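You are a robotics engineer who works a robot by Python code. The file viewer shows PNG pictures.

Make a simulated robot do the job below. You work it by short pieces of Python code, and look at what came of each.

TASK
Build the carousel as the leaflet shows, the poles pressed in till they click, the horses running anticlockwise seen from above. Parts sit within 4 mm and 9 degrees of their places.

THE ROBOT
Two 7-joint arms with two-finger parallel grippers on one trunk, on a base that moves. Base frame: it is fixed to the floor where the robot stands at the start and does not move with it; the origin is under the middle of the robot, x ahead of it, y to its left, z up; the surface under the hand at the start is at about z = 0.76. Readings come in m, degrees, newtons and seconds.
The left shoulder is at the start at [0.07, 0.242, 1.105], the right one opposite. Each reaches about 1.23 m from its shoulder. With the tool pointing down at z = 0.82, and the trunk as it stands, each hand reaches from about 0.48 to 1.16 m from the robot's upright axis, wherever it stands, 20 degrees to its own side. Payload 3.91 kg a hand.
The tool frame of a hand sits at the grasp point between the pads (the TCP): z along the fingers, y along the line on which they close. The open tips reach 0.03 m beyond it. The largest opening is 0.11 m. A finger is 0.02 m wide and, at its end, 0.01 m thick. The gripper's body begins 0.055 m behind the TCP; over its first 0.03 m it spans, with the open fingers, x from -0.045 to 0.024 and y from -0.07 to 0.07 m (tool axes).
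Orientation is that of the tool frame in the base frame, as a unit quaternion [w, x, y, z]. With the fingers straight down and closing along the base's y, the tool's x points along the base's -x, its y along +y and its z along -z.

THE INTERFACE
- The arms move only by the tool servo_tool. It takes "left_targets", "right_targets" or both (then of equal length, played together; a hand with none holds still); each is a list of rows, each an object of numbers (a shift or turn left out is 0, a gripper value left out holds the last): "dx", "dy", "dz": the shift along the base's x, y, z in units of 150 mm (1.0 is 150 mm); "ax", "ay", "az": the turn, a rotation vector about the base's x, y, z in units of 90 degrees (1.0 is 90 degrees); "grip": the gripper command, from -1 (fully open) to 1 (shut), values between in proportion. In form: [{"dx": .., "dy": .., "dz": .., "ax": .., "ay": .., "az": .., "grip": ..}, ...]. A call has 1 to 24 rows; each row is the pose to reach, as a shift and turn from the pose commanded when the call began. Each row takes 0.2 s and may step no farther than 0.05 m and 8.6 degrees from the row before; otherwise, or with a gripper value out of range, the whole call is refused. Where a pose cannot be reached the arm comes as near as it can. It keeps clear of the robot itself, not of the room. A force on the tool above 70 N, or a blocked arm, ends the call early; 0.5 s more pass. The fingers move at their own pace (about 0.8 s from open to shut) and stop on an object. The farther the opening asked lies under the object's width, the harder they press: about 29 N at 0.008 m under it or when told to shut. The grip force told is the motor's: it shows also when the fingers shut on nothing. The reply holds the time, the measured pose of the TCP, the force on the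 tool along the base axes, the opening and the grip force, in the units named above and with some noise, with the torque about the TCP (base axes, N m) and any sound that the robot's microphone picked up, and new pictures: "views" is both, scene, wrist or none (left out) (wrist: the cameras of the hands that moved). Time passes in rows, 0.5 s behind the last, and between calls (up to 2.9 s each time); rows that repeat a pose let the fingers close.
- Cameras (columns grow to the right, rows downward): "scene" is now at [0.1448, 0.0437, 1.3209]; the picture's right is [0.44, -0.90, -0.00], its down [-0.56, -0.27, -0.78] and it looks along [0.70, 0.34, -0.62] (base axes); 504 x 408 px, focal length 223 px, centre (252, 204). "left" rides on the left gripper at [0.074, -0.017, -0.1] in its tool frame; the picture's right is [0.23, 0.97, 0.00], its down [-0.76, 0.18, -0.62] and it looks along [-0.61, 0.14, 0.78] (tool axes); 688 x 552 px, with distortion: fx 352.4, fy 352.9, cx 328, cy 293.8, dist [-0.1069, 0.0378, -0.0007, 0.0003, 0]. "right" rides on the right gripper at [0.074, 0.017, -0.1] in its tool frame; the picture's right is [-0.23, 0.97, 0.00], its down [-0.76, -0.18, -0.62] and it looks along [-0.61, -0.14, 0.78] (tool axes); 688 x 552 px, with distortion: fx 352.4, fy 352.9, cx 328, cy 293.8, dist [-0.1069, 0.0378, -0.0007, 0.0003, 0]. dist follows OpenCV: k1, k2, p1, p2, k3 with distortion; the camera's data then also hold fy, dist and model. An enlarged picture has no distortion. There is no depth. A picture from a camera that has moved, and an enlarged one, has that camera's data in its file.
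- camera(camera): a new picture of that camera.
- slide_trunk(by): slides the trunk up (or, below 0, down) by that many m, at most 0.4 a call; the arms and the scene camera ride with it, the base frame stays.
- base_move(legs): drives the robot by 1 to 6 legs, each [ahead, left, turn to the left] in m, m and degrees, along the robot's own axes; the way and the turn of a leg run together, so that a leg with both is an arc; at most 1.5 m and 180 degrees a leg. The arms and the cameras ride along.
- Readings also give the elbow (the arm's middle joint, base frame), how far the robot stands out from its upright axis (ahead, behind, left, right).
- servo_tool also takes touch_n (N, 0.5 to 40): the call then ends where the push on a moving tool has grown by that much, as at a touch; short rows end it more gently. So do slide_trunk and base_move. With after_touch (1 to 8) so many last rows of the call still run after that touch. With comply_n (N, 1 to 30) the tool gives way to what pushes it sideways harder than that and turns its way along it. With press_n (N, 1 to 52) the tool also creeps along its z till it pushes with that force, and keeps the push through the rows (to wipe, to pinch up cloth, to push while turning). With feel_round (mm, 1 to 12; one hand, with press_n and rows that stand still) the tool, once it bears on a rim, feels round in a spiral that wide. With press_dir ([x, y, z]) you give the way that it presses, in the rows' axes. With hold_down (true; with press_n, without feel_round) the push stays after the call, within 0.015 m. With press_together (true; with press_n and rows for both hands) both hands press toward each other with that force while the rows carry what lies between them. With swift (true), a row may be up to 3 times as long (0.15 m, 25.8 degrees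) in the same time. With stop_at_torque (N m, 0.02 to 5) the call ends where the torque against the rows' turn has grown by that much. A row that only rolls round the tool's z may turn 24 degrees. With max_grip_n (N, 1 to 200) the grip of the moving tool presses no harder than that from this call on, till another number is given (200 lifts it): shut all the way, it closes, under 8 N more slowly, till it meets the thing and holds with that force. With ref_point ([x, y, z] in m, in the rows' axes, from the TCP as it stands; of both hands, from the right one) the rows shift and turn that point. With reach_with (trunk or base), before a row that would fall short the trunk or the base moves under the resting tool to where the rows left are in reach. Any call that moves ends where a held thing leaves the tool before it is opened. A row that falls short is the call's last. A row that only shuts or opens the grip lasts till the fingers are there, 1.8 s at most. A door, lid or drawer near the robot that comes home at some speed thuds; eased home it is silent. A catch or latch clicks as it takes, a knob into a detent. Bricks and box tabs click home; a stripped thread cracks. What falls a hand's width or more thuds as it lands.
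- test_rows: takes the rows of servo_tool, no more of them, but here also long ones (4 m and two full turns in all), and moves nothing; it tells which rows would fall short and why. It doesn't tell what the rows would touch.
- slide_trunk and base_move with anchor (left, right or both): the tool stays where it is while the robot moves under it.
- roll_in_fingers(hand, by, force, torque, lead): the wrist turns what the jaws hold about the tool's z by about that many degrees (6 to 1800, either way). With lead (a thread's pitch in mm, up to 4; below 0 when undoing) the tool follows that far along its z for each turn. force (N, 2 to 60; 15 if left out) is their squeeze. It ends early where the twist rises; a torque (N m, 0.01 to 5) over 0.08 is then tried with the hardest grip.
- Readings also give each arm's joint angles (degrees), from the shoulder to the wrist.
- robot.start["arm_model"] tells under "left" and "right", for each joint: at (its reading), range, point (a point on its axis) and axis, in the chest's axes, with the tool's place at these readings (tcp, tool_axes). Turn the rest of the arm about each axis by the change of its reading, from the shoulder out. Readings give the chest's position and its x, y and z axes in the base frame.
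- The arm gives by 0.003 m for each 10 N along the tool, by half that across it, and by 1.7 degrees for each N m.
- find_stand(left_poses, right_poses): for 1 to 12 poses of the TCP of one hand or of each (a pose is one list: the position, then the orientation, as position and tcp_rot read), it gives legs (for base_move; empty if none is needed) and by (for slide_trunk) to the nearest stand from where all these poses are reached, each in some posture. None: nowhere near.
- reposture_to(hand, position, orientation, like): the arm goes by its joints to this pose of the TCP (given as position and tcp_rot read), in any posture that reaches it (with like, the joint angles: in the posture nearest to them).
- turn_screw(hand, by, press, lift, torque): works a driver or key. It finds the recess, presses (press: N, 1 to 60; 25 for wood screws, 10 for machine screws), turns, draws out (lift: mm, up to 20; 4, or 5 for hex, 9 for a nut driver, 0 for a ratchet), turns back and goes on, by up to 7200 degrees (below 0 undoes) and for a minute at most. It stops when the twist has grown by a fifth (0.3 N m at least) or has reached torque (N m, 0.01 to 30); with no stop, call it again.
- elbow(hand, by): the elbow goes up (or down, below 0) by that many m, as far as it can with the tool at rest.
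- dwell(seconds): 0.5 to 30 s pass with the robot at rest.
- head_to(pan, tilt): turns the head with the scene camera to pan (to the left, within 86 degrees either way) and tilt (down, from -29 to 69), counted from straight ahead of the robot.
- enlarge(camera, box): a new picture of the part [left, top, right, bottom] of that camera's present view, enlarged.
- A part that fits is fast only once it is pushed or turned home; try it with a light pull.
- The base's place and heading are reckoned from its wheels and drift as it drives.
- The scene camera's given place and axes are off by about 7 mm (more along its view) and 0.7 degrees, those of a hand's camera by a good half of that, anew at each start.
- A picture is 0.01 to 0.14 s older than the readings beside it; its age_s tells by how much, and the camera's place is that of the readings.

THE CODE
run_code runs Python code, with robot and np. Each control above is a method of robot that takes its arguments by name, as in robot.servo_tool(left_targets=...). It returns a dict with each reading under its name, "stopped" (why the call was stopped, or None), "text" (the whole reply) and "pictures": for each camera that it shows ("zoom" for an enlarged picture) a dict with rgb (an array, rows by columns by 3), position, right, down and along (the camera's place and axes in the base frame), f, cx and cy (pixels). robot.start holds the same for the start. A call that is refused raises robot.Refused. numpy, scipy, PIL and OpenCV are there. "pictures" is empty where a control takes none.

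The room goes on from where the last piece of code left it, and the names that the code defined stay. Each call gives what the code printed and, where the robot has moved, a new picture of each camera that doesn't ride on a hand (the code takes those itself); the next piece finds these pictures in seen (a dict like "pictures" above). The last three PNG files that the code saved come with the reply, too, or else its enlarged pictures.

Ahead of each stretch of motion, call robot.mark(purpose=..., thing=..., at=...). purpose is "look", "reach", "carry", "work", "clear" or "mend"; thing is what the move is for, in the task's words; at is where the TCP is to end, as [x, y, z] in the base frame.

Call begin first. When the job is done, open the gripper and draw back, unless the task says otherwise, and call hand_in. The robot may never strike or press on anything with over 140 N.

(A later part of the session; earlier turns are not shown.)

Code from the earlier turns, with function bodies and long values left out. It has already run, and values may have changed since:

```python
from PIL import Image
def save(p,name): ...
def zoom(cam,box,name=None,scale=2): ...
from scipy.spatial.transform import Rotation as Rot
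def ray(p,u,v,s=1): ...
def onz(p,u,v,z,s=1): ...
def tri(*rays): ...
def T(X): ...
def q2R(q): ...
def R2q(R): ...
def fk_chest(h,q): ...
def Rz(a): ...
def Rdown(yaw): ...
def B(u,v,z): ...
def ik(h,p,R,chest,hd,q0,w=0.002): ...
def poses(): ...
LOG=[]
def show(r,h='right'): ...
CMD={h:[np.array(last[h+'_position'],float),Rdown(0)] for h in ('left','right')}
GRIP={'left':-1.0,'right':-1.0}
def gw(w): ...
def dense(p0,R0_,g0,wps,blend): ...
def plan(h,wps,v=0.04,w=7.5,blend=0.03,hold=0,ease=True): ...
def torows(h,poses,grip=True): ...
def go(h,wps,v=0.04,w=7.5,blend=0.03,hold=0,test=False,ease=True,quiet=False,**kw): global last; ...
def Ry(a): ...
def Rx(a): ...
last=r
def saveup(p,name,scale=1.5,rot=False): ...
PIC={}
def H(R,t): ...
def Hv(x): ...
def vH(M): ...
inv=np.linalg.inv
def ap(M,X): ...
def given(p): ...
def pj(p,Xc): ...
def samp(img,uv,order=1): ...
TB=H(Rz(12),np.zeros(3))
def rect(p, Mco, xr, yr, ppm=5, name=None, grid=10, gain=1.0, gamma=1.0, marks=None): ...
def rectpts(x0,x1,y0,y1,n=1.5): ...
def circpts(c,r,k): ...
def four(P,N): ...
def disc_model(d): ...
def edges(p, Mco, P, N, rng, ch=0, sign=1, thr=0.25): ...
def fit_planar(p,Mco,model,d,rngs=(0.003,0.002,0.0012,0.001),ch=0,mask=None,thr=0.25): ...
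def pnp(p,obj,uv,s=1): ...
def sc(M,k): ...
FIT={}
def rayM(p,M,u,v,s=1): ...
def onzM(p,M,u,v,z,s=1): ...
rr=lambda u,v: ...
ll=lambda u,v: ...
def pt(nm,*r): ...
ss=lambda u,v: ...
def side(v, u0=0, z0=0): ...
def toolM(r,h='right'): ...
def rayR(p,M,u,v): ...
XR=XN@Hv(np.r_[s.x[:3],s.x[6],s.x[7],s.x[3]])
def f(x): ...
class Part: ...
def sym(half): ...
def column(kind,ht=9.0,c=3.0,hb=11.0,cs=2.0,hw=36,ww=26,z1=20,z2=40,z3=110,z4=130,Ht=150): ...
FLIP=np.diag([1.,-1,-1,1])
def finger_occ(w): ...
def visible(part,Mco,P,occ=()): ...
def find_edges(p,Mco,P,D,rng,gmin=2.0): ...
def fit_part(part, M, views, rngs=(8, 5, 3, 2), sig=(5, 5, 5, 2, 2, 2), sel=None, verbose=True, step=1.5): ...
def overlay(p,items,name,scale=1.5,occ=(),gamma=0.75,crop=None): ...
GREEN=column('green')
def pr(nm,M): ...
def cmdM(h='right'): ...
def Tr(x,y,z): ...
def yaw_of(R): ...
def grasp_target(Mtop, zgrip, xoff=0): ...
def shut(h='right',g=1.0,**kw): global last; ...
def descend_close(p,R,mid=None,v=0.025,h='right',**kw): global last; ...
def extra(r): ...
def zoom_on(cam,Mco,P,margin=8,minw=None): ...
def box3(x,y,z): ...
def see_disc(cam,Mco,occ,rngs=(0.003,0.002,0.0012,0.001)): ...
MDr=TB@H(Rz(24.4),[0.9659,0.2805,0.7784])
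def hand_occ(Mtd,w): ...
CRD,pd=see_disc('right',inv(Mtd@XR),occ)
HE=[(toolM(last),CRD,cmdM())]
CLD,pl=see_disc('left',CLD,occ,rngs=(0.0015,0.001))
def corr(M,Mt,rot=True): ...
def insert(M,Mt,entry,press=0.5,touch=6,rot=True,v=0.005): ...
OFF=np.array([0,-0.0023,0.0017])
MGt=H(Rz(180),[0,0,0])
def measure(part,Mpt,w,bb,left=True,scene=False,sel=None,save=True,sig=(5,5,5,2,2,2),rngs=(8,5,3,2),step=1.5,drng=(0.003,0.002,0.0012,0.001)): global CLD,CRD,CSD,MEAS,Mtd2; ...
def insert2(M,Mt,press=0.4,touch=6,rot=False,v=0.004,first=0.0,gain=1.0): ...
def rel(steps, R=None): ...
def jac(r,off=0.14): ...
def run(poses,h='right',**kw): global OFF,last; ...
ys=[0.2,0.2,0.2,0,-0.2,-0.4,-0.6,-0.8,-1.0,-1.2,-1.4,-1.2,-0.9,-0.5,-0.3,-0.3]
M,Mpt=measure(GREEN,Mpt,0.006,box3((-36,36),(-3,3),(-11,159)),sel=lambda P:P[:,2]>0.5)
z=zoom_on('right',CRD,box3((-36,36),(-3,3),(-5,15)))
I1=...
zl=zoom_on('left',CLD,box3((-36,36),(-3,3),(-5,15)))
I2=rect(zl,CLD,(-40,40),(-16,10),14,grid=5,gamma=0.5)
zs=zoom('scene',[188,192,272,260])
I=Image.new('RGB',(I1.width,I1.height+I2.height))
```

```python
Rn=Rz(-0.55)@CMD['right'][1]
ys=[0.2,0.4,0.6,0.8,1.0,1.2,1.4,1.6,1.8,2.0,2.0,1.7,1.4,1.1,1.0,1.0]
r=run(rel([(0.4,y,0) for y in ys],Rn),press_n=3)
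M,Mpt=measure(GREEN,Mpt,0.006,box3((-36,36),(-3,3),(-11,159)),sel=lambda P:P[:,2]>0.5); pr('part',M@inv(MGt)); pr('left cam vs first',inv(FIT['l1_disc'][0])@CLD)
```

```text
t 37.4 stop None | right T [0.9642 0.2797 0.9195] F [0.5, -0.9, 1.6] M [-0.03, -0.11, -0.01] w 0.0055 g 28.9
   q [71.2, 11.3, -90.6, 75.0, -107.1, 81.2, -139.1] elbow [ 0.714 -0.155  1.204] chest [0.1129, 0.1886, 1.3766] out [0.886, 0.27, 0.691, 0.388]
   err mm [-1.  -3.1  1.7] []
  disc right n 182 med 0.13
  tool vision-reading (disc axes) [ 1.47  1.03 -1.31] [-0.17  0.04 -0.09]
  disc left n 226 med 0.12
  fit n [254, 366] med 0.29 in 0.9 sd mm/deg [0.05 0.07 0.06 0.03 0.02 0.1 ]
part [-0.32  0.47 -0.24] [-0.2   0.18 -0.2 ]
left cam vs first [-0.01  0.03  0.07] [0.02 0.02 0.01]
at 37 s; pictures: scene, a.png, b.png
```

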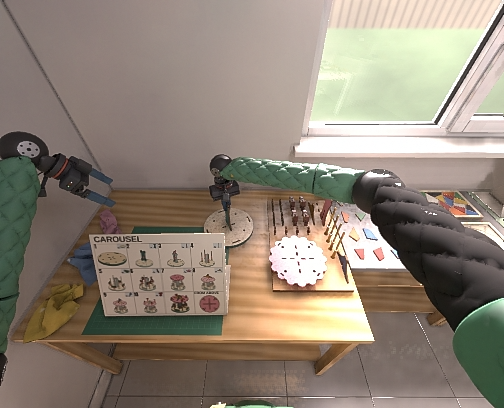

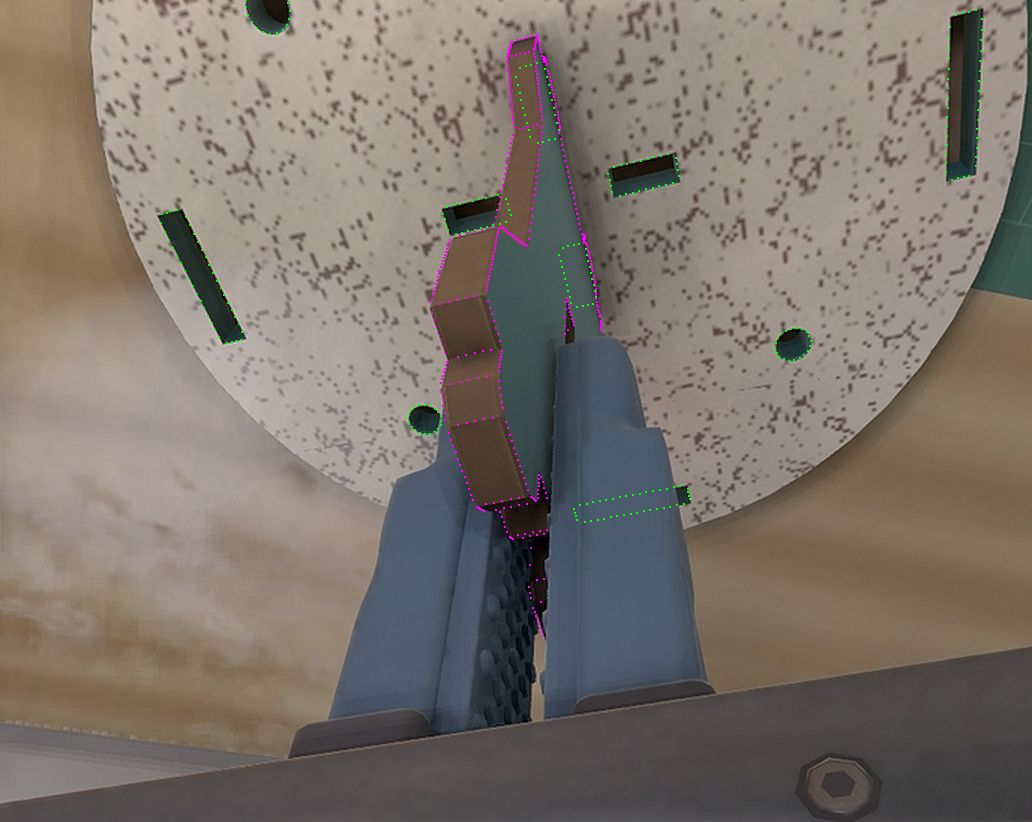

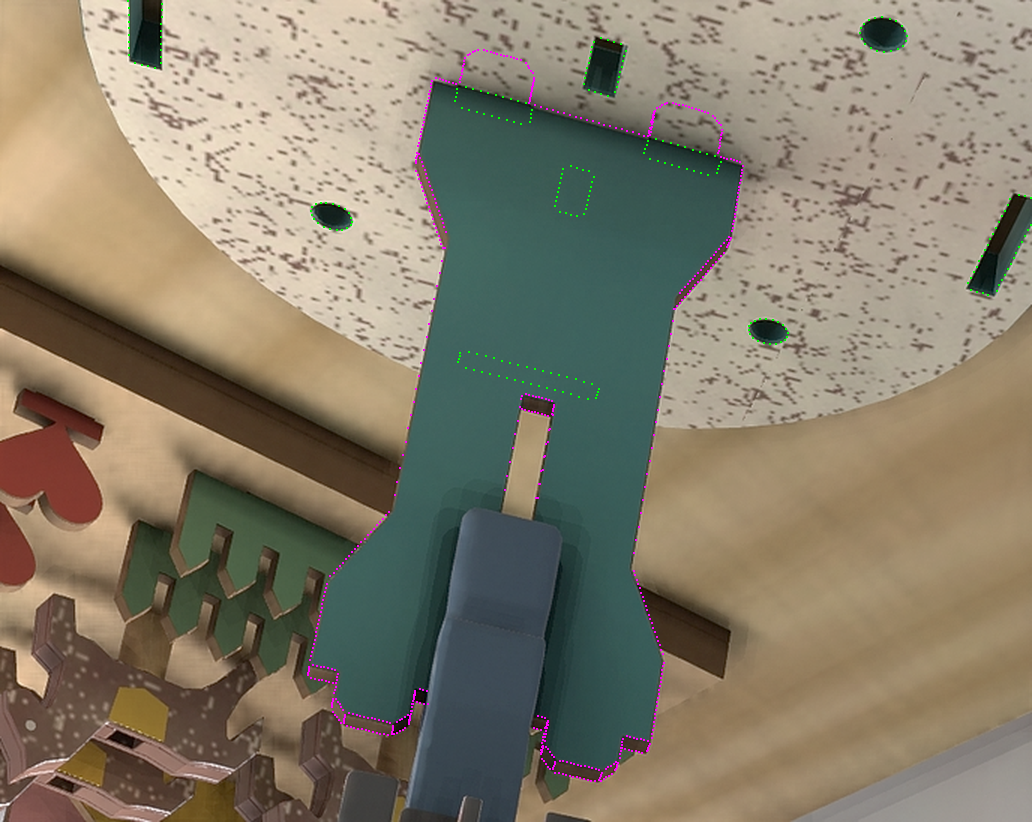

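```python
def release_to(wps,wopen,v,blend,h='right',hold=1,mark=None):
    # open in place, then flow on along the waypoints
    global last
    p,R=CMD[h]; r=robot.servo_tool(**{h+'_targets':[dict(grip=gw(wopen))]}); GRIP[h]=gw(wopen); last=r
    print('opened',r[h+'_width'],r[h+'_contact_force'],r['stopped'],[e for e in extra(r) if 'allow a turn' not in e])
    if mark: robot.mark(**mark)
    return go(h,wps,v=v,blend=blend,hold=hold)
p0=CMD['right'][0].copy()
robot.mark(purpose='clear',thing='green column plate',at=(p0+[0,0,0.09]).tolist())
pg=B(1.0014,-0.1587,0.985)
r=release_to([(p0+[0,0,0.055],None),(p0+[0,0,0.11],None),(pg+[0,0,0.045],Rdown(12.3)),(pg,None)],0.026,v=[0.03,0.04,0.045,0.025],blend=[0,0.05,0.04],mark=dict(purpose='reach',thing='pink column plate',at=(pg-[0,0,0.069]).tolist()))
GREEN=column('green',hb=11.5); PINK=column('pink',hb=11.5)
occ=[(o,np.eye(4)) for o in finger_occ(0.026)]
Mp=Tr(0,0,59)@FLIP@Tr(0,0,-150)
pa=zoom_on('right',inv(XR)@Mp,box3((-36,36),(-3,3),(0,159)),8)
Mp=fit_part(PINK,Mp,[(pa,inv(XR),occ)],sel=lambda P:P[:,2]>0,rngs=(16,10,6,3,2)); pr('top in tool',Mp@Tr(0,0,150)@FLIP)
overlay(pa,[(PINK,inv(XR)@Mp)],'a.png')
PIC['r2_poles']=zoom('right',[130,0,400,215]); 
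CLD,pl=see_disc('left',CLD,[(GREEN,MGt)],rngs=(0.002,0.0012,0.001)); pb=zoom_on('left',CLD,box3((-36,36),(-3,3),(0,159)),6)
saveup(pb,'b.png')
```

```text
opened 0.0254 [0.2, -0.4, 0.7] None []
t 42.5 stop None | right T [ 1.0017 -0.1597  0.987 ] F [0.3, 0.6, -0.5] M [0.01, -0.02, 0.02] w 0.0254 g 0.0
   q [72.4, 46.3, -84.3, 86.2, -101.8, 81.8, -140.4] elbow [ 0.59  -0.452  1.262] chest [0.112, 0.1844, 1.3779] out [0.924, 0.27, 0.688, 0.695]
   err mm [ 0.5 -0.9  2. ] deg [-0.14  0.22  0.33]
   >> ["right joints allow a turn about the tool's z of: [320.0, -30.0]"]
  fit n [430] med 0.13 in 0.98 sd mm/deg [0.15 0.06 0.16 0.02 0.05 0.04]
top in tool [-0.4  -1.73 58.8 ] [-0.04 -0.33  0.12]
  disc left n 226 med 0.13
at 43 s; pictures: scene, a.png, b.png
```

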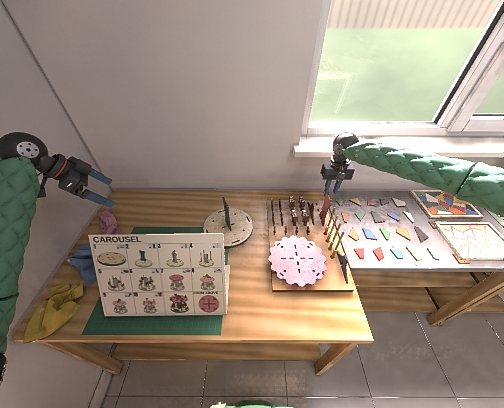

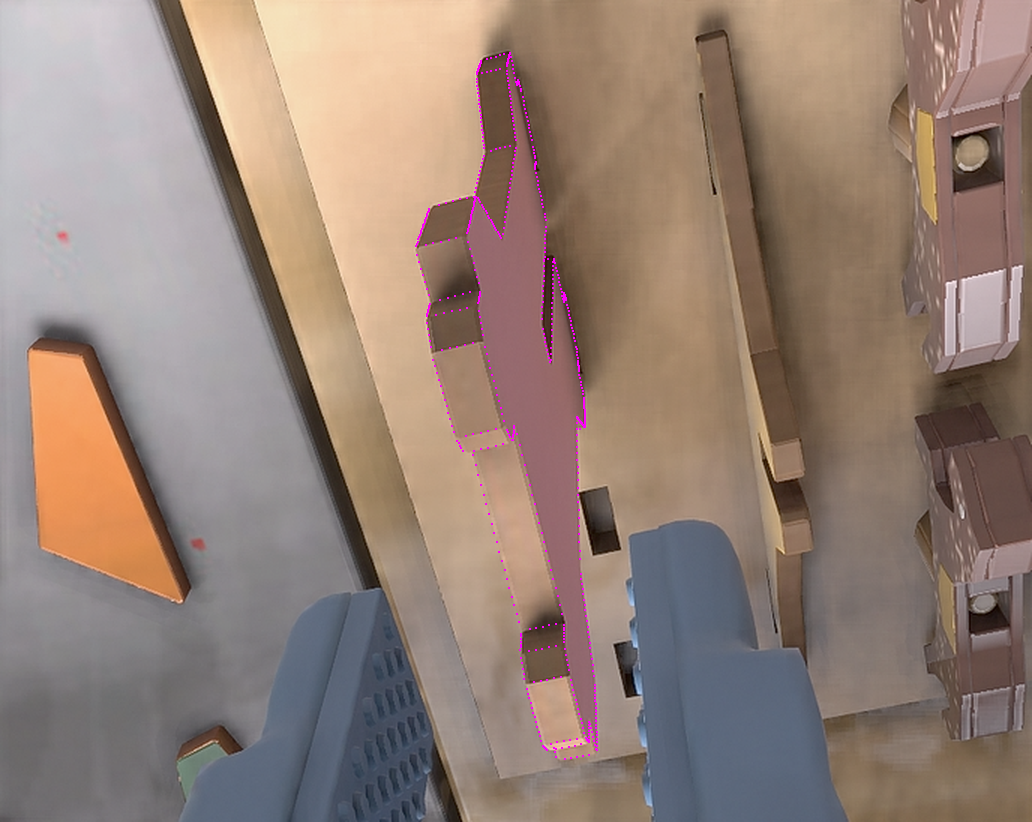

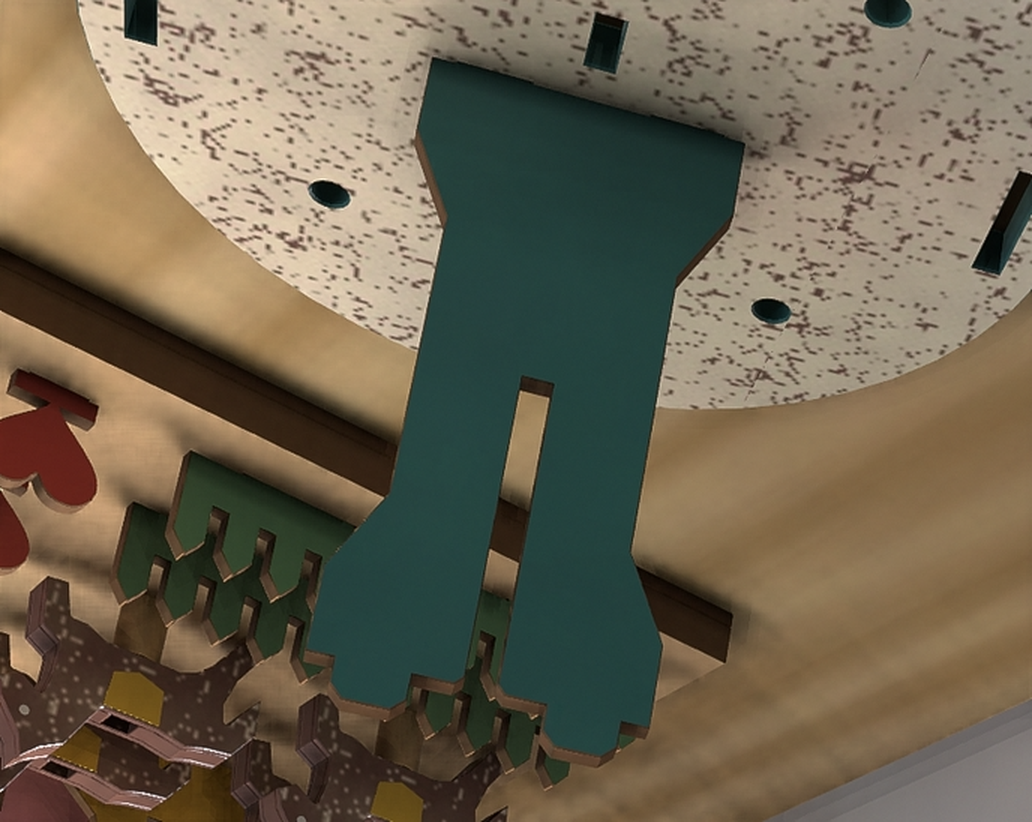

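```python
Mgp=fit_part(GREEN,MGt,[(pb,CLD,[])],sel=lambda P:P[:,2]>0.5,sig=(1,0.5,0.2,1,0.3,1)); pr('green',Mgp@inv(MGt))
PLACED=[(GREEN,Mgp)]
p,R=grasp_target(Mp@Tr(0,0,150)@FLIP,-10,xoff=19); print(T(p),yaw_of(R))
robot.mark(purpose='reach',thing='pink column plate',at=p.tolist())
r=descend_close(p,R,mid=p+[0,0,0.055])
assert r['stopped'] is None and 0.004<r['right_width']<0.007
Mpt=Tr(19,0,140)@FLIP
BIAS=np.array([-0.3,-0.3,0])   # true minus commanded, disc axes, mm
def cmd_for(Mpd,Mpt):
    W=MDr@Tr(*(-BIAS))@Mpd@inv(Mpt); return W[:3,3].copy(),W[:3,:3].copy()
MPt=H(Rz(90),[0,0,0])
ph,Rp=cmd_for(Tr(0,0,166)@MPt,Mpt); print(T(ph),yaw_of(Rp)-12)
p0=CMD['right'][0].copy()
wps=[(p0+[0,0,0.035],None),(p0+[0,0,0.17],None),(ph+[0,0,0.04],Rp),(ph,Rp)]
robot.mark(purpose='carry',thing='pink column plate',at=(ph-[0,0,0.166]).tolist())
r=go('right',wps,v=[0.015,0.04,0.045,0.02],blend=[0,0.07,0.03],hold=1)
BBC=box3((-36,36),(-3,3),(-11,159))
M,Mpt=measure(PINK,Mpt,0.006,BBC,drng=(0.005,0.003,0.002,0.001),rngs=(12,8,5,3,2)); pr('part',M@inv(MPt)); pr('in tool',Mpt@FLIP)
```

```text
fit n [438] med 0.33 in 0.88 sd mm/deg [0.06 0.19 0.09 0.09 0.03 0.22]
green [-0.28  0.24 -0.13] [-0.08 -0.01 -0.02]
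[ 1.0208 -0.1604  0.9162] 12.177870831026915
t 44.2 stop None | right T [ 1.0207 -0.1618  0.9157] F [-0.9, 0.4, 0.0] M [0.04, 0.03, 0.0] w 0.0057 g 29.2
   q [68.9, 43.0, -85.3, 79.2, -103.5, 77.4, -143.0] elbow [ 0.6   -0.426  1.23 ] chest [0.1121, 0.1846, 1.3779] out [0.945, 0.27, 0.688, 0.67]
   err mm [ 0.2 -1.5 -0.5] ["right joints allow a turn about the tool's z of: [320.0, -30.0]"]
[0.9739 0.2636 1.0844] -65.60000000000002
t 46.5 stop stopped in row 10 (right hand): the held thing left the tool; the commanded pose is now the measured one | right T [ 1.0082 -0.0718  1.0971] F [-0.1, 0.5, 0.0] M [0.05, 0.04, -0.03] w 0.0 g 22.8
   q [78.5, 41.1, -81.9, 88.8, -99.0, 90.2, -118.0] elbow [ 0.632 -0.412  1.297] chest [0.1134, 0.1833, 1.3767] out [0.928, 0.27, 0.687, 0.66]
   err mm [0. 0. 0.] deg [-0.16  0.21 50.85]
   >> ["right joints allow a turn about the tool's z of: [290.0, -50.0]", 'heard: thud', 'stopped in row 10 (right hand): the held thing left the tool; the commanded pose is now the measured one']
  disc right n 0 med 0.0
  tool vision-reading (disc axes) [ 0. -0.  0.] [ 0. -0.  0.]
  disc left n 226 med 0.12
  fit n [201, 167] med 0.49 in 0.78 sd mm/deg [0.13 0.12 0.1  0.06 0.05 0.17]
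part [-122.16 -326.07  180.41] [ 0.48  0.21 51.83]
in tool [ 19.21   0.47 138.33] [-0.24  0.39 -0.98]
at 47 s; pictures: scene, a.png, b.png
```

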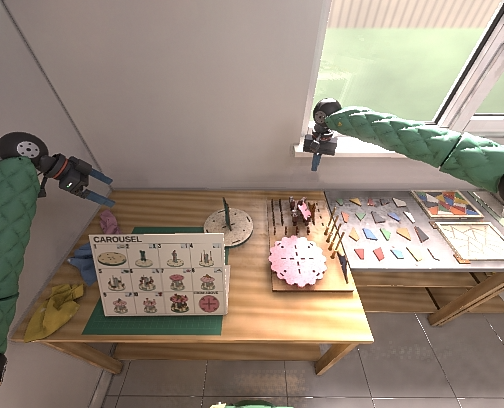

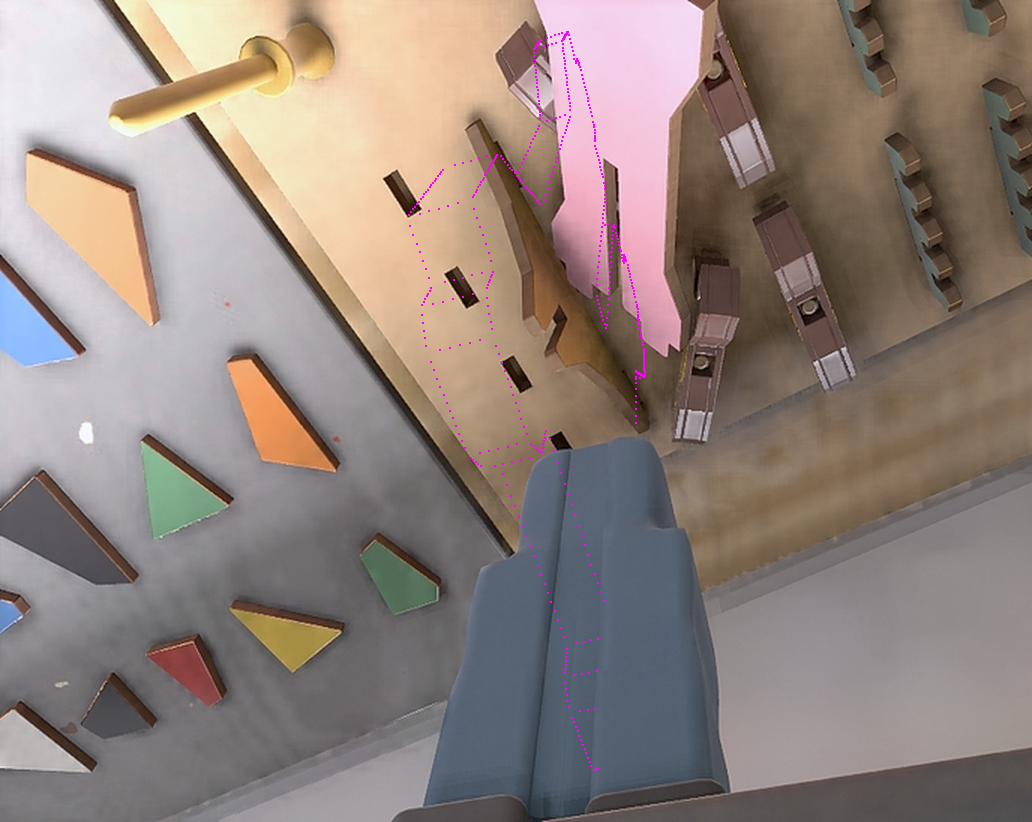

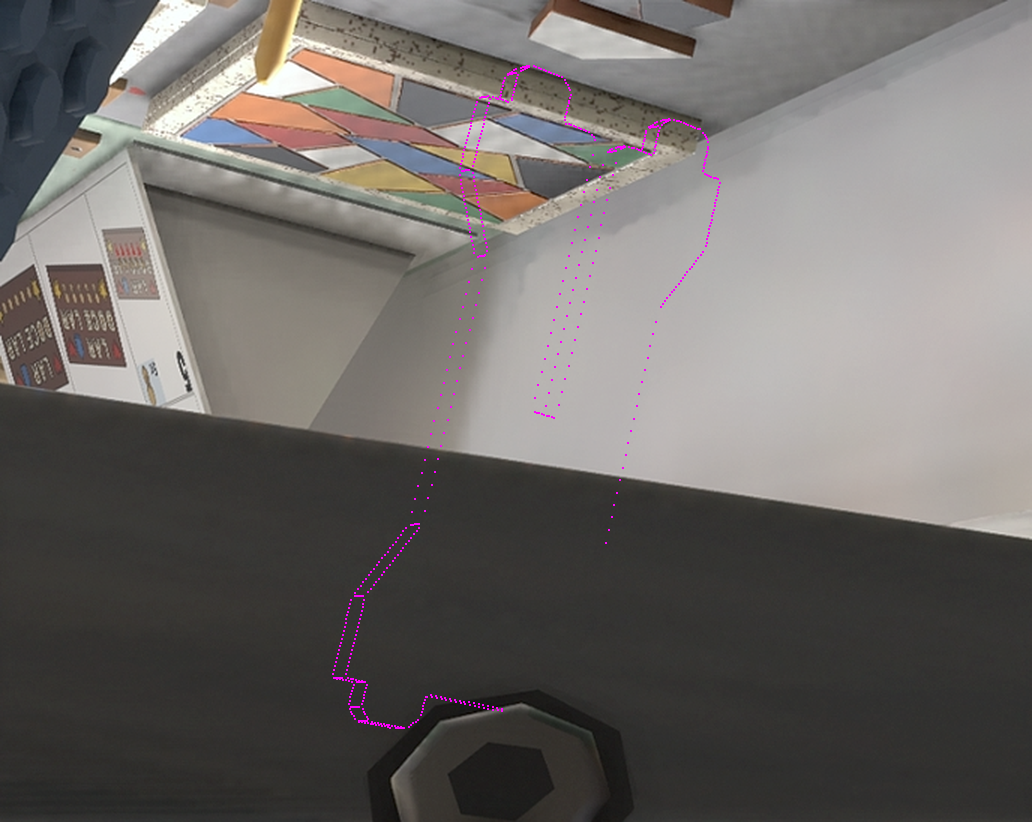

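```python
HE.pop()
robot.mark(purpose='mend',thing='pink column plate',at=list(last['right_position']))
R5=robot.camera(camera='right')['pictures']['right']
PIC['m_r']=zoom('right',[200,0,480,224],'a.png',1.5)
PIC['m_l']=zoom('left',[170,185,325,310],'b.png',1.5)
PIC['m_s']=zoom('scene',[262,175,346,243],'c.png',2)
print(last['text'])
```

```text
clock: 46.5
left_position: [0.6629, 0.7803, 1.1349]
left_tcp_rot: [0.258, 0.403, 0.87, -0.118]
left_contact_force: [-0.2, -0.6, -0.1]
left_moment: [0.01, 0.0, -0.01]
left_width: 0.1101
left_grasp_force: 0.0
left_joint angles: [16.3, 40.6, 10.4, 113.3, 73.9, -106.2, -39.3]
left_elbow: [0.1903, 0.8131, 0.9989]
right_position: [1.0011, 0.1394, 1.0971]
right_tcp_rot: [-0.001, 0.024, 1.0, -0.002]
right_contact_force: [-0.1, 0.5, 0.0]
right_moment: [0.05, 0.04, -0.03]
right_width: 0.0
right_grasp_force: 22.8
right_joint angles: [78.5, 41.1, -81.9, 88.8, -99.0, 90.2, -118.0]
right_elbow: [0.7038, -0.2713, 1.2971]
right joints allow a turn about the tool's z of: [290.0, -50.0]
trunk travel left (down, up): [-0.824, 0.116]
robot x, y, heading: [0.1006, 0.1802, 12.3]
stands out: [0.928, 0.27, 0.687, 0.66]
chest position: [0.1134, 0.1833, 1.3767]
chest axes: [[0.9773, 0.2115, -0.0086], [-0.2115, 0.9774, 0.0003], [0.0085, 0.0015, 1.0]]
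head pan, tilt: [-0.1, 44.0]
heard: thud
stopped in row 10 (right hand): the held thing left the tool; the commanded pose is now the measured one
at 47 s; pictures: a.png, b.png, c.png
```

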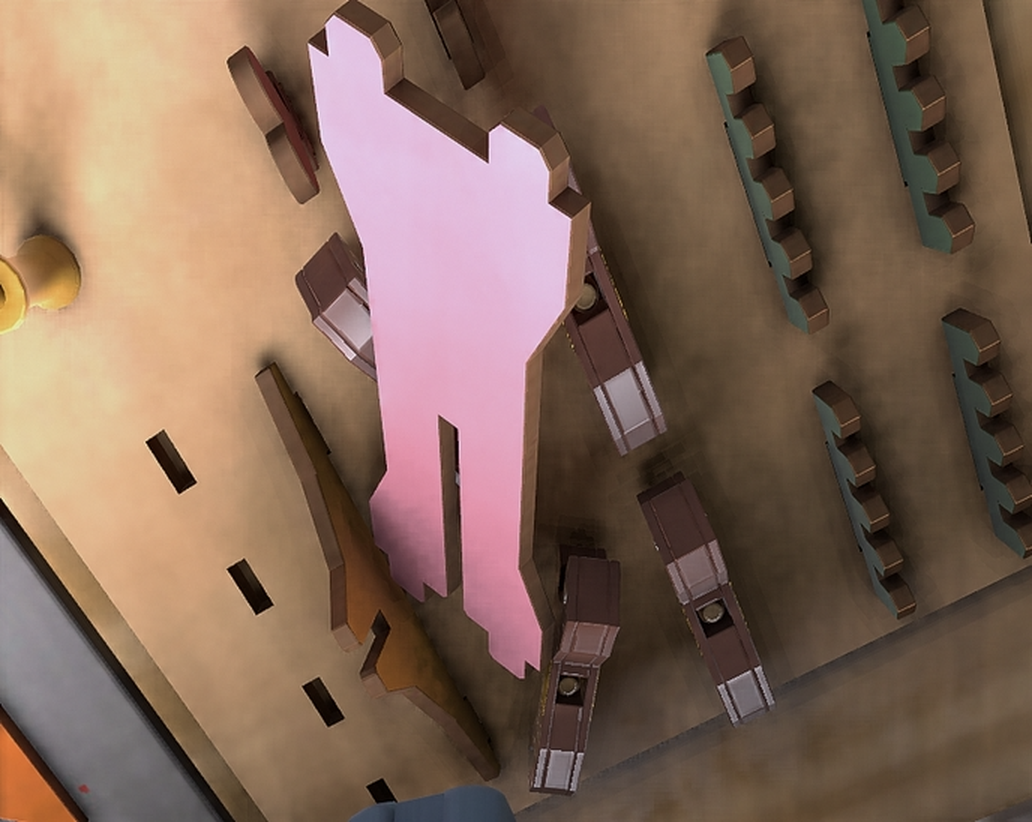

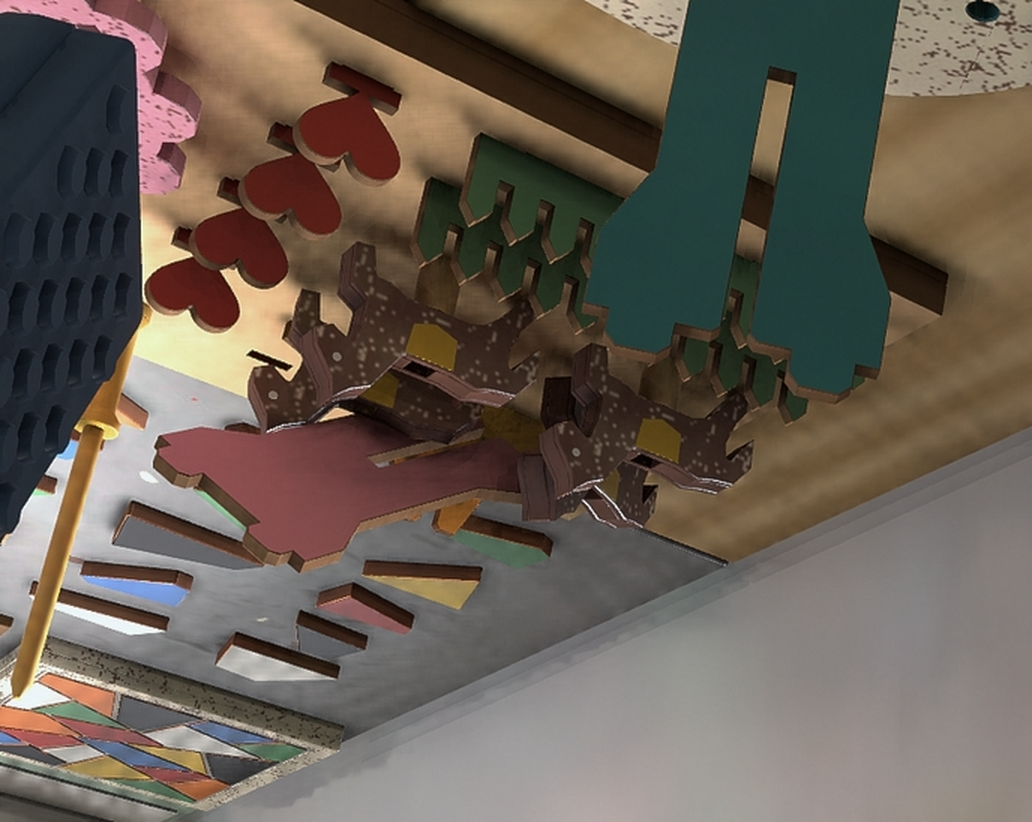

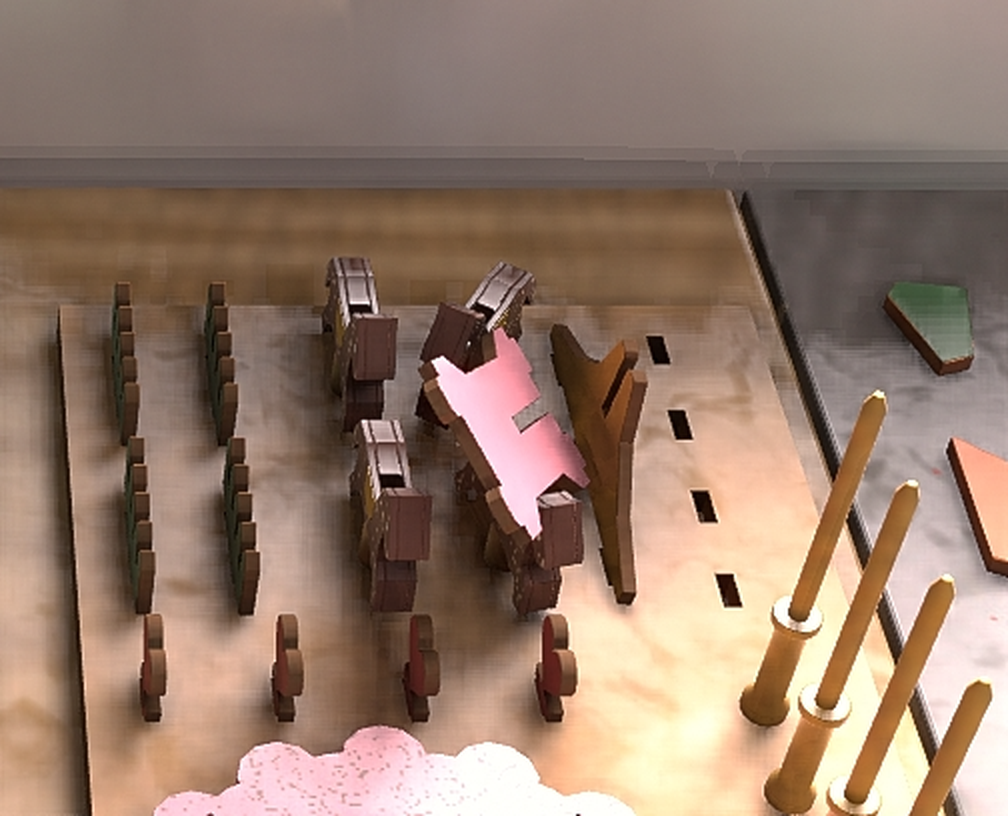

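```python
pts=[((36,150),(309,43)),((14,150),(386,92)),((-14,150),(487,162)),((-36,150),(572,219)),((-36,130),(562,313)),((-26,110),(527,362)),((3.6,75.5),(439,415)),((-3.6,75.5),(459,429)),((-36,0),(540,671)),((-26,40),(520,568)),((36,20),(370,500)),((26,40),(386,471)),((26,110),(365,244))]
Mc=pnp(PIC['m_r'],[(a/1000,0,b/1000) for (a,b),_ in pts],[uv for _,uv in pts],1.5)
Mc=Mc@Tr(0,-3*np.sign(inv(Mc)[1,3]),0)
VIS=Tr(1.6,1.0,-1.7)  # vision minus reading near the disc (disc axes)
Wt=toolM(last); W=Wt@XR@Mc
Wa=fit_part(PINK,W,[(PIC['m_r'],inv(Wt@XR),[])],sel=lambda P:P[:,2]>15,rngs=(6,4,2),sig=(10,10,10,5,5,5)); pr('pink (table frame)',inv(TB)@Wa); print((inv(TB)@Wa)[:3,:3]); print('top',T(ap(Wa,[0,0,.15])))
CLW=CLD@inv(MDr)
Wl=fit_part(PINK,Wa,[(PIC['m_l'],CLW,[])],sel=lambda P:P[:,2]>70,rngs=(12,8,4,2),sig=(5,1,5,.5,.5,.5)); print('top by left',T(ap(Wl,[0,0,.15])))
overlay(PIC['m_r'],[(PINK,inv(Wt@XR)@Wa)],'a.png'); overlay(PIC['m_l'],[(PINK,CLW@Wl)],'b.png')
for s in (1,-1):
    Rg=Wa[:3,:3]@np.diag([s,-s,-1.]); print('tool axes',(TB[:3,:3].T@Rg).T, 'turn',np.degrees(Rot.from_matrix(Rg@Wt[:3,:3].T).magnitude()))
```

```text
fit n [421] med 0.18 in 0.93 sd mm/deg [0.25 0.24 0.3  0.08 0.06 0.1 ]
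pink (table frame) [1053.15  -96.73  802.58] [  59.8   -45.39 -143.36]
[[-0.6839  0.0741 -0.7258]
 [-0.4784 -0.7967  0.3694]
 [-0.5509  0.5998  0.5803]]
top [ 0.9443 -0.0413  0.8896]
  fit n [300] med 0.26 in 0.91 sd mm/deg [0.53 0.43 0.72 0.15 0.13 0.15]
top by left [ 0.9476 -0.0412  0.8881]
tool axes [[-0.6839 -0.4784 -0.5509]
 [-0.0741  0.7967 -0.5998]
 [ 0.7258 -0.3694 -0.5803]] turn 64.15041900820138
tool axes [[ 0.6839  0.4784  0.5509]
 [ 0.0741 -0.7967  0.5998]
 [ 0.7258 -0.3694 -0.5803]] turn 148.92714814349375
at 47 s; pictures: a.png, b.png
```

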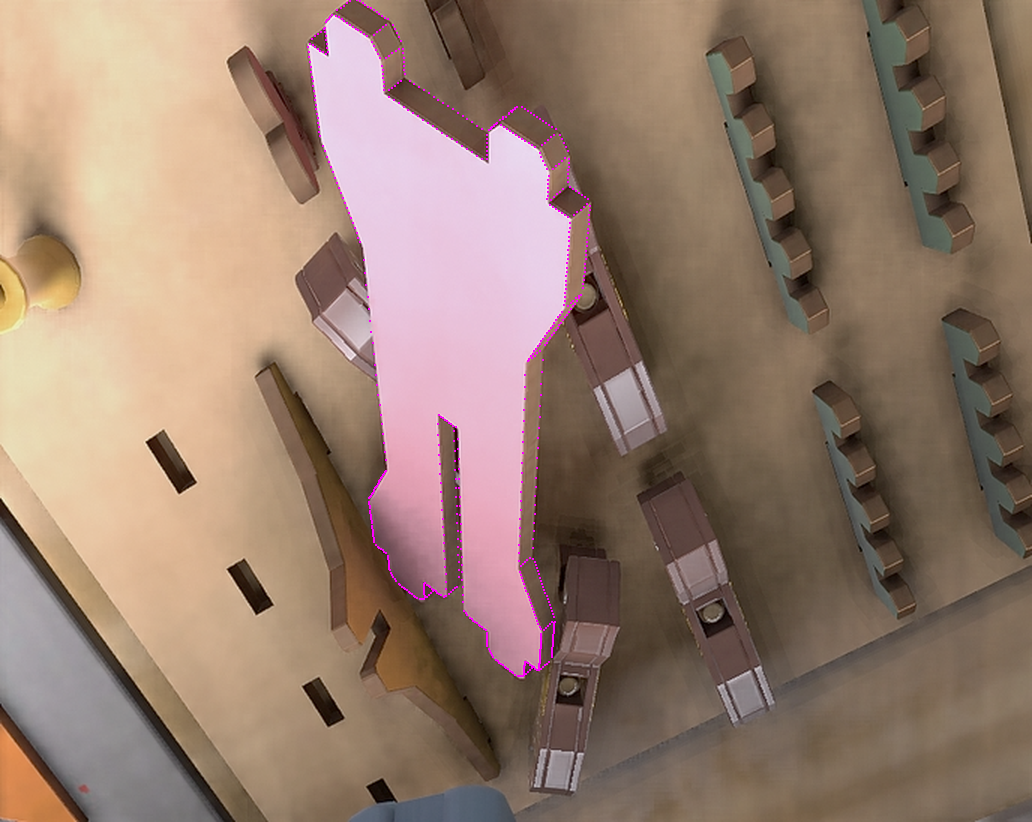

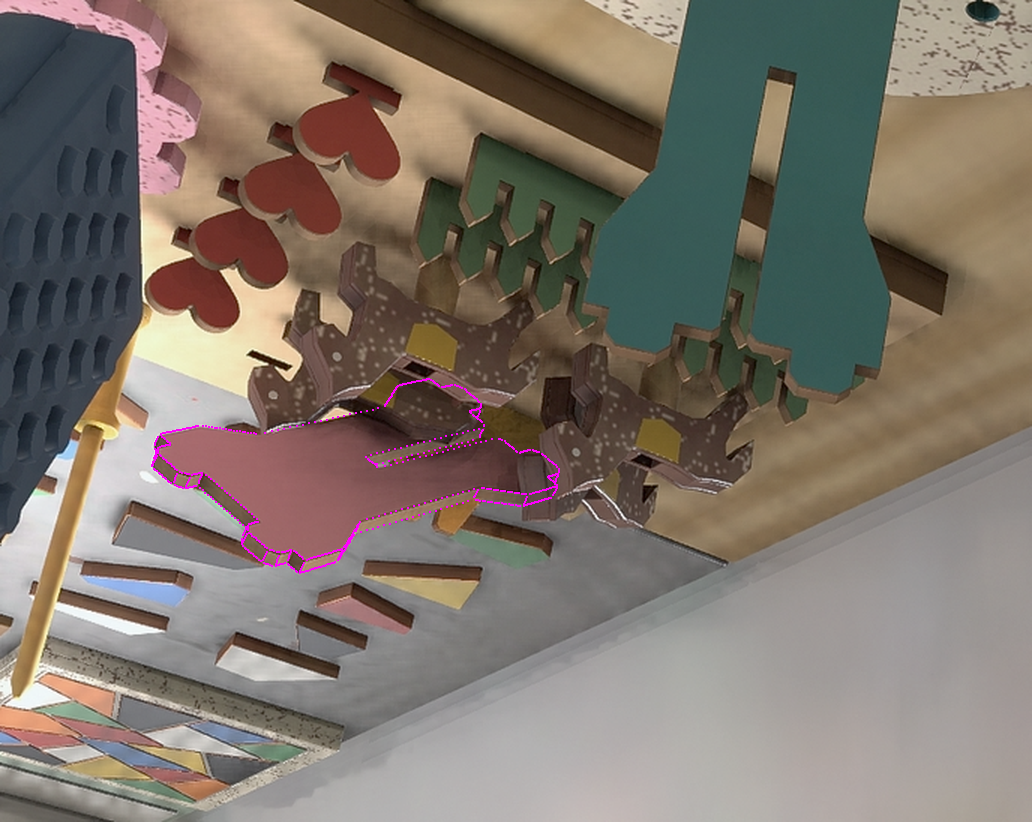

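```python
OFF=np.array([0,-0.0016,0.0013])
CMD['right']=[np.array(last['right_position'])-OFF,q2R(last['right_tcp_rot'])]; GRIP['right']=1.0
Wp=Wa.copy(); Wp[:3,3]+=0.5*(Wl[:3,3]-Wa[:3,3])
Mpt=Tr(19,0,140)@FLIP
Wg=Wp@inv(Mpt); Wpre=Wg@Tr(0,0,-68); pp=Wpre[:3,3]-OFF; Rg=Wg[:3,:3]; print(T(pp))
wps=[(pp-Rg[:,2]*0.04+[0,0,0.02],Rg,0.024),(pp,Rg,0.024)]
go('right',wps,test=True)
robot.mark(purpose='mend',thing='pink column plate',at=Wg[:3,3].tolist())
r=go('right',wps,v=[0.04,0.025],blend=0.03,hold=1)
occ=[(o,np.eye(4)) for o in finger_occ(0.024)]
Mp=inv(toolM(last))@Wp
pa=zoom_on('right',inv(XR)@Mp,box3((-36,36),(-3,3),(0,159)),10)
Mp=fit_part(PINK,Mp,[(pa,inv(XR),occ)],sel=lambda P:P[:,2]>30,rngs=(16,10,6,3,2)); pr('top in tool',Mp@Tr(0,0,150)@FLIP)
overlay(pa,[(PINK,inv(XR)@Mp)],'a.png'); zoom('left',[150,185,325,325],'b.png',1.5)
```

```text
[ 0.9172 -0.0095  0.9319]
11 rows: every row is in reach
t 49.7 stop None | right T [ 0.9191 -0.0086  0.932 ] F [0.3, -0.2, 0.3] M [-0.02, -0.03, 0.03] w 0.0241 g 0.1
   q [75.4, 36.7, -109.8, 108.3, -163.8, 88.4, -110.9] elbow [ 0.646 -0.381  1.25 ] chest [0.1121, 0.1851, 1.3776] out [0.812, 0.27, 0.689, 0.624]
   err mm [1.7 1.3 0.1] deg [-0.43  0.09  0.39]
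   >> ["right joints allow a turn about the tool's z of: [280.0, -90.0]"]
  fit n [336] med 0.19 in 0.94 sd mm/deg [0.17 0.08 0.16 0.03 0.06 0.04]
top in tool [20.15 -1.87 55.54] [ 0.07 -0.14  0.19]
at 50 s; pictures: scene, a.png, b.png
```

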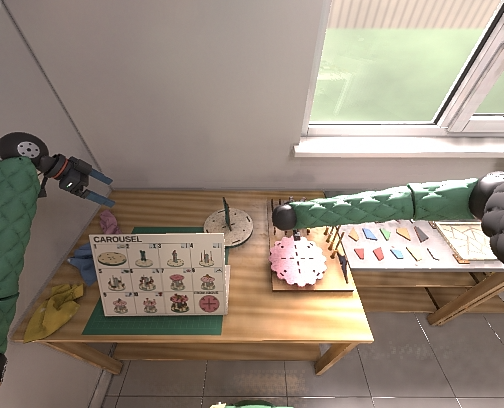

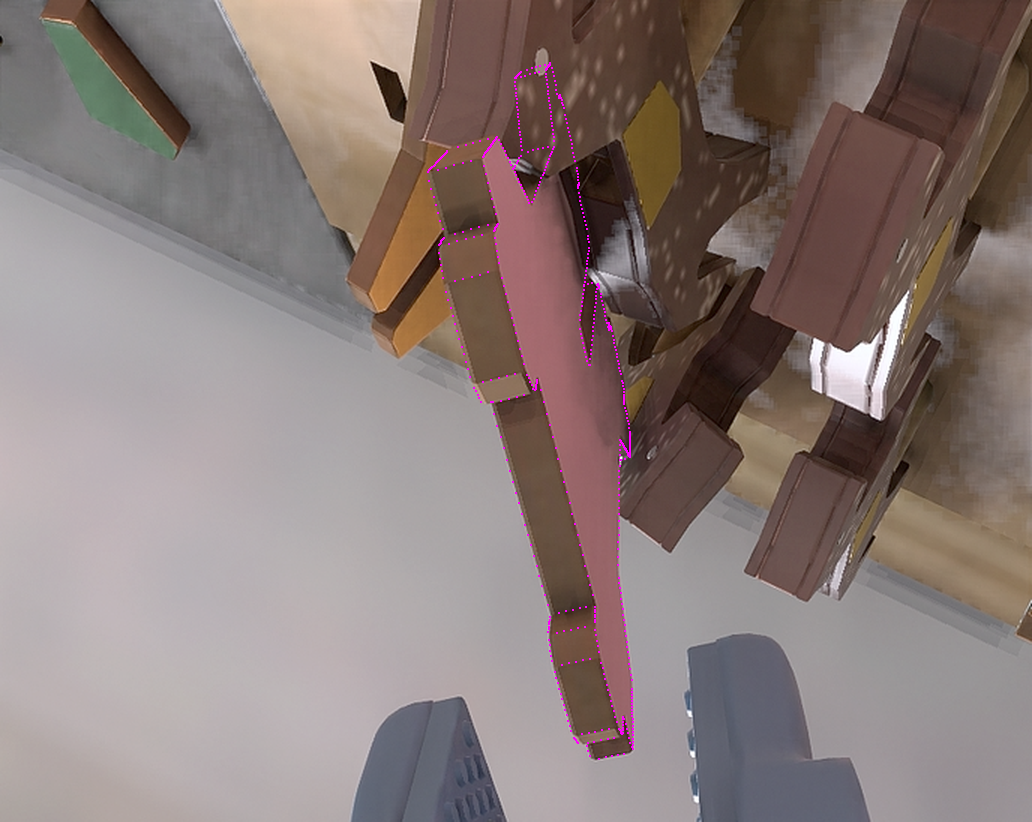

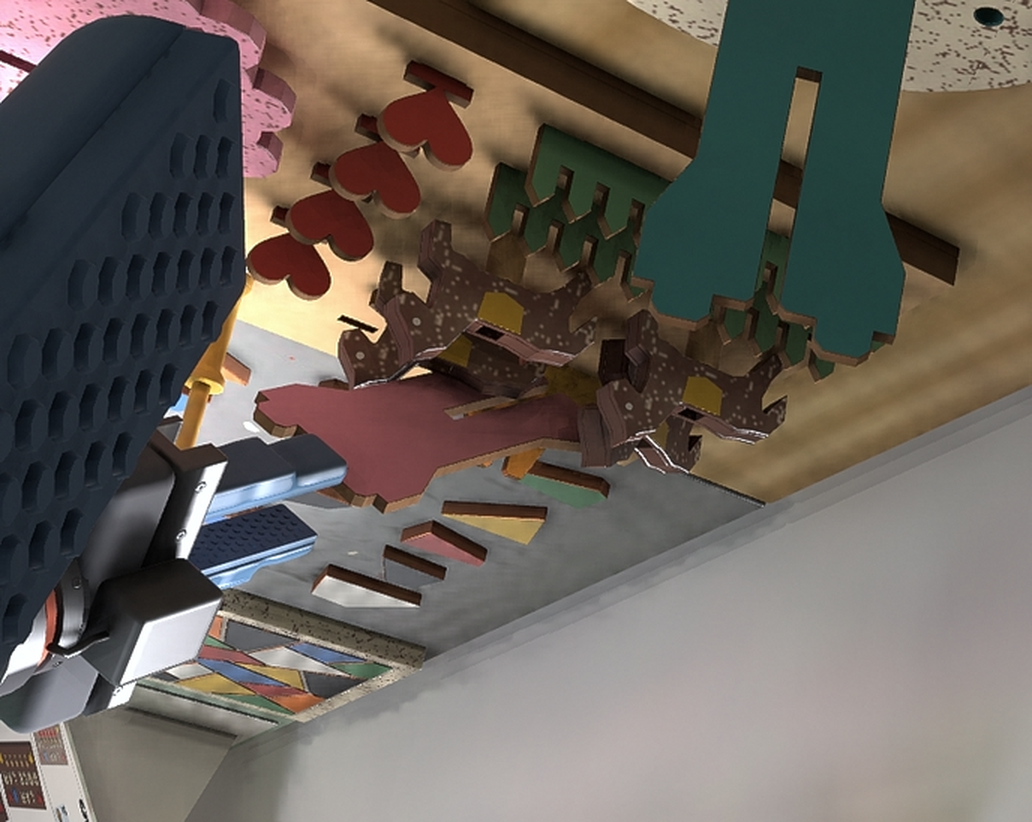

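```python
Mpt=Tr(18.5,0,130)@FLIP
W=cmdM()@Mp@inv(Mpt); p,R=W[:3,3].copy(),W[:3,:3].copy()
t=go('right',[(p-R[:,2]*0.055,R),(p,R)],test=True)
assert 'every row' in t
r=descend_close(p,R,mid=p-R[:,2]*0.055)
assert r['stopped'] is None and 0.004<r['right_width']<0.007
occ=[(o,np.eye(4)) for o in finger_occ(0.006)]
pa=zoom_on('right',inv(XR)@Mpt,BBC,10); Mp=fit_part(PINK,Mpt,[(pa,inv(XR),occ)],sel=lambda P:P[:,2]>30,rngs=(10,6,3,2)); pr('in tool',Mp@FLIP); overlay(pa,[(PINK,inv(XR)@Mp)],'a.png',occ=[(o,inv(XR)) for o,_ in occ])
p1=p+B(-0.03,0.012,0.06)
r=go('right',[(p1,R)],v=0.012,hold=1)
pa=zoom_on('right',inv(XR)@Mpt,BBC,10); Mp=fit_part(PINK,Mp,[(pa,inv(XR),occ)],rngs=(10,6,3,2)); pr('in tool',Mp@FLIP); overlay(pa,[(PINK,inv(XR)@Mp)],'b.png',occ=[(o,inv(XR)) for o,_ in occ])
zoom('left',[150,185,325,325],'c.png',1.5)
```

```text
3 rows: every row is in reach
t 51.5 stop None | right T [ 0.9723 -0.0399  0.8889] F [0.6, 1.9, -0.2] M [0.15, 0.0, 0.12] w 0.0056 g 29.8
   q [75.5, 35.7, -112.5, 99.3, -164.3, 79.8, -110.0] elbow [ 0.65  -0.374  1.25 ] chest [0.1132, 0.1863, 1.3768] out [0.865, 0.27, 0.689, 0.622]
   err mm [1.4 0.1 0.6] ["right joints allow a turn about the tool's z of: [280.0, -80.0]"]
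  fit n [244] med 0.16 in 0.9 sd mm/deg [0.15 0.09 0.17 0.04 0.06 0.07]
in tool [ 18.74   0.47 130.18] [-0.27  0.14  0.14]
t 53.4 stop None | right T [ 0.9422 -0.0277  0.9491] F [-0.6, -0.1, -0.5] M [0.02, 0.01, -0.03] w 0.0057 g 29.0
   q [78.8, 37.6, -111.6, 107.2, -161.7, 85.7, -110.9] elbow [ 0.649 -0.388  1.277] chest [0.1131, 0.1859, 1.3768] out [0.834, 0.27, 0.689, 0.634]
   err mm [1.2 0.3 0.8] deg [-0.19  0.2   0.25]
   >> ["right joints allow a turn about the tool's z of: [280.0, -80.0]"]
  fit n [411] med 0.2 in 0.92 sd mm/deg [0.1  0.05 0.17 0.03 0.04 0.06]
in tool [ 19.12   0.19 130.17] [-0.15  0.28  0.08]
at 53 s; pictures: scene, a.png, b.png, c.png
```

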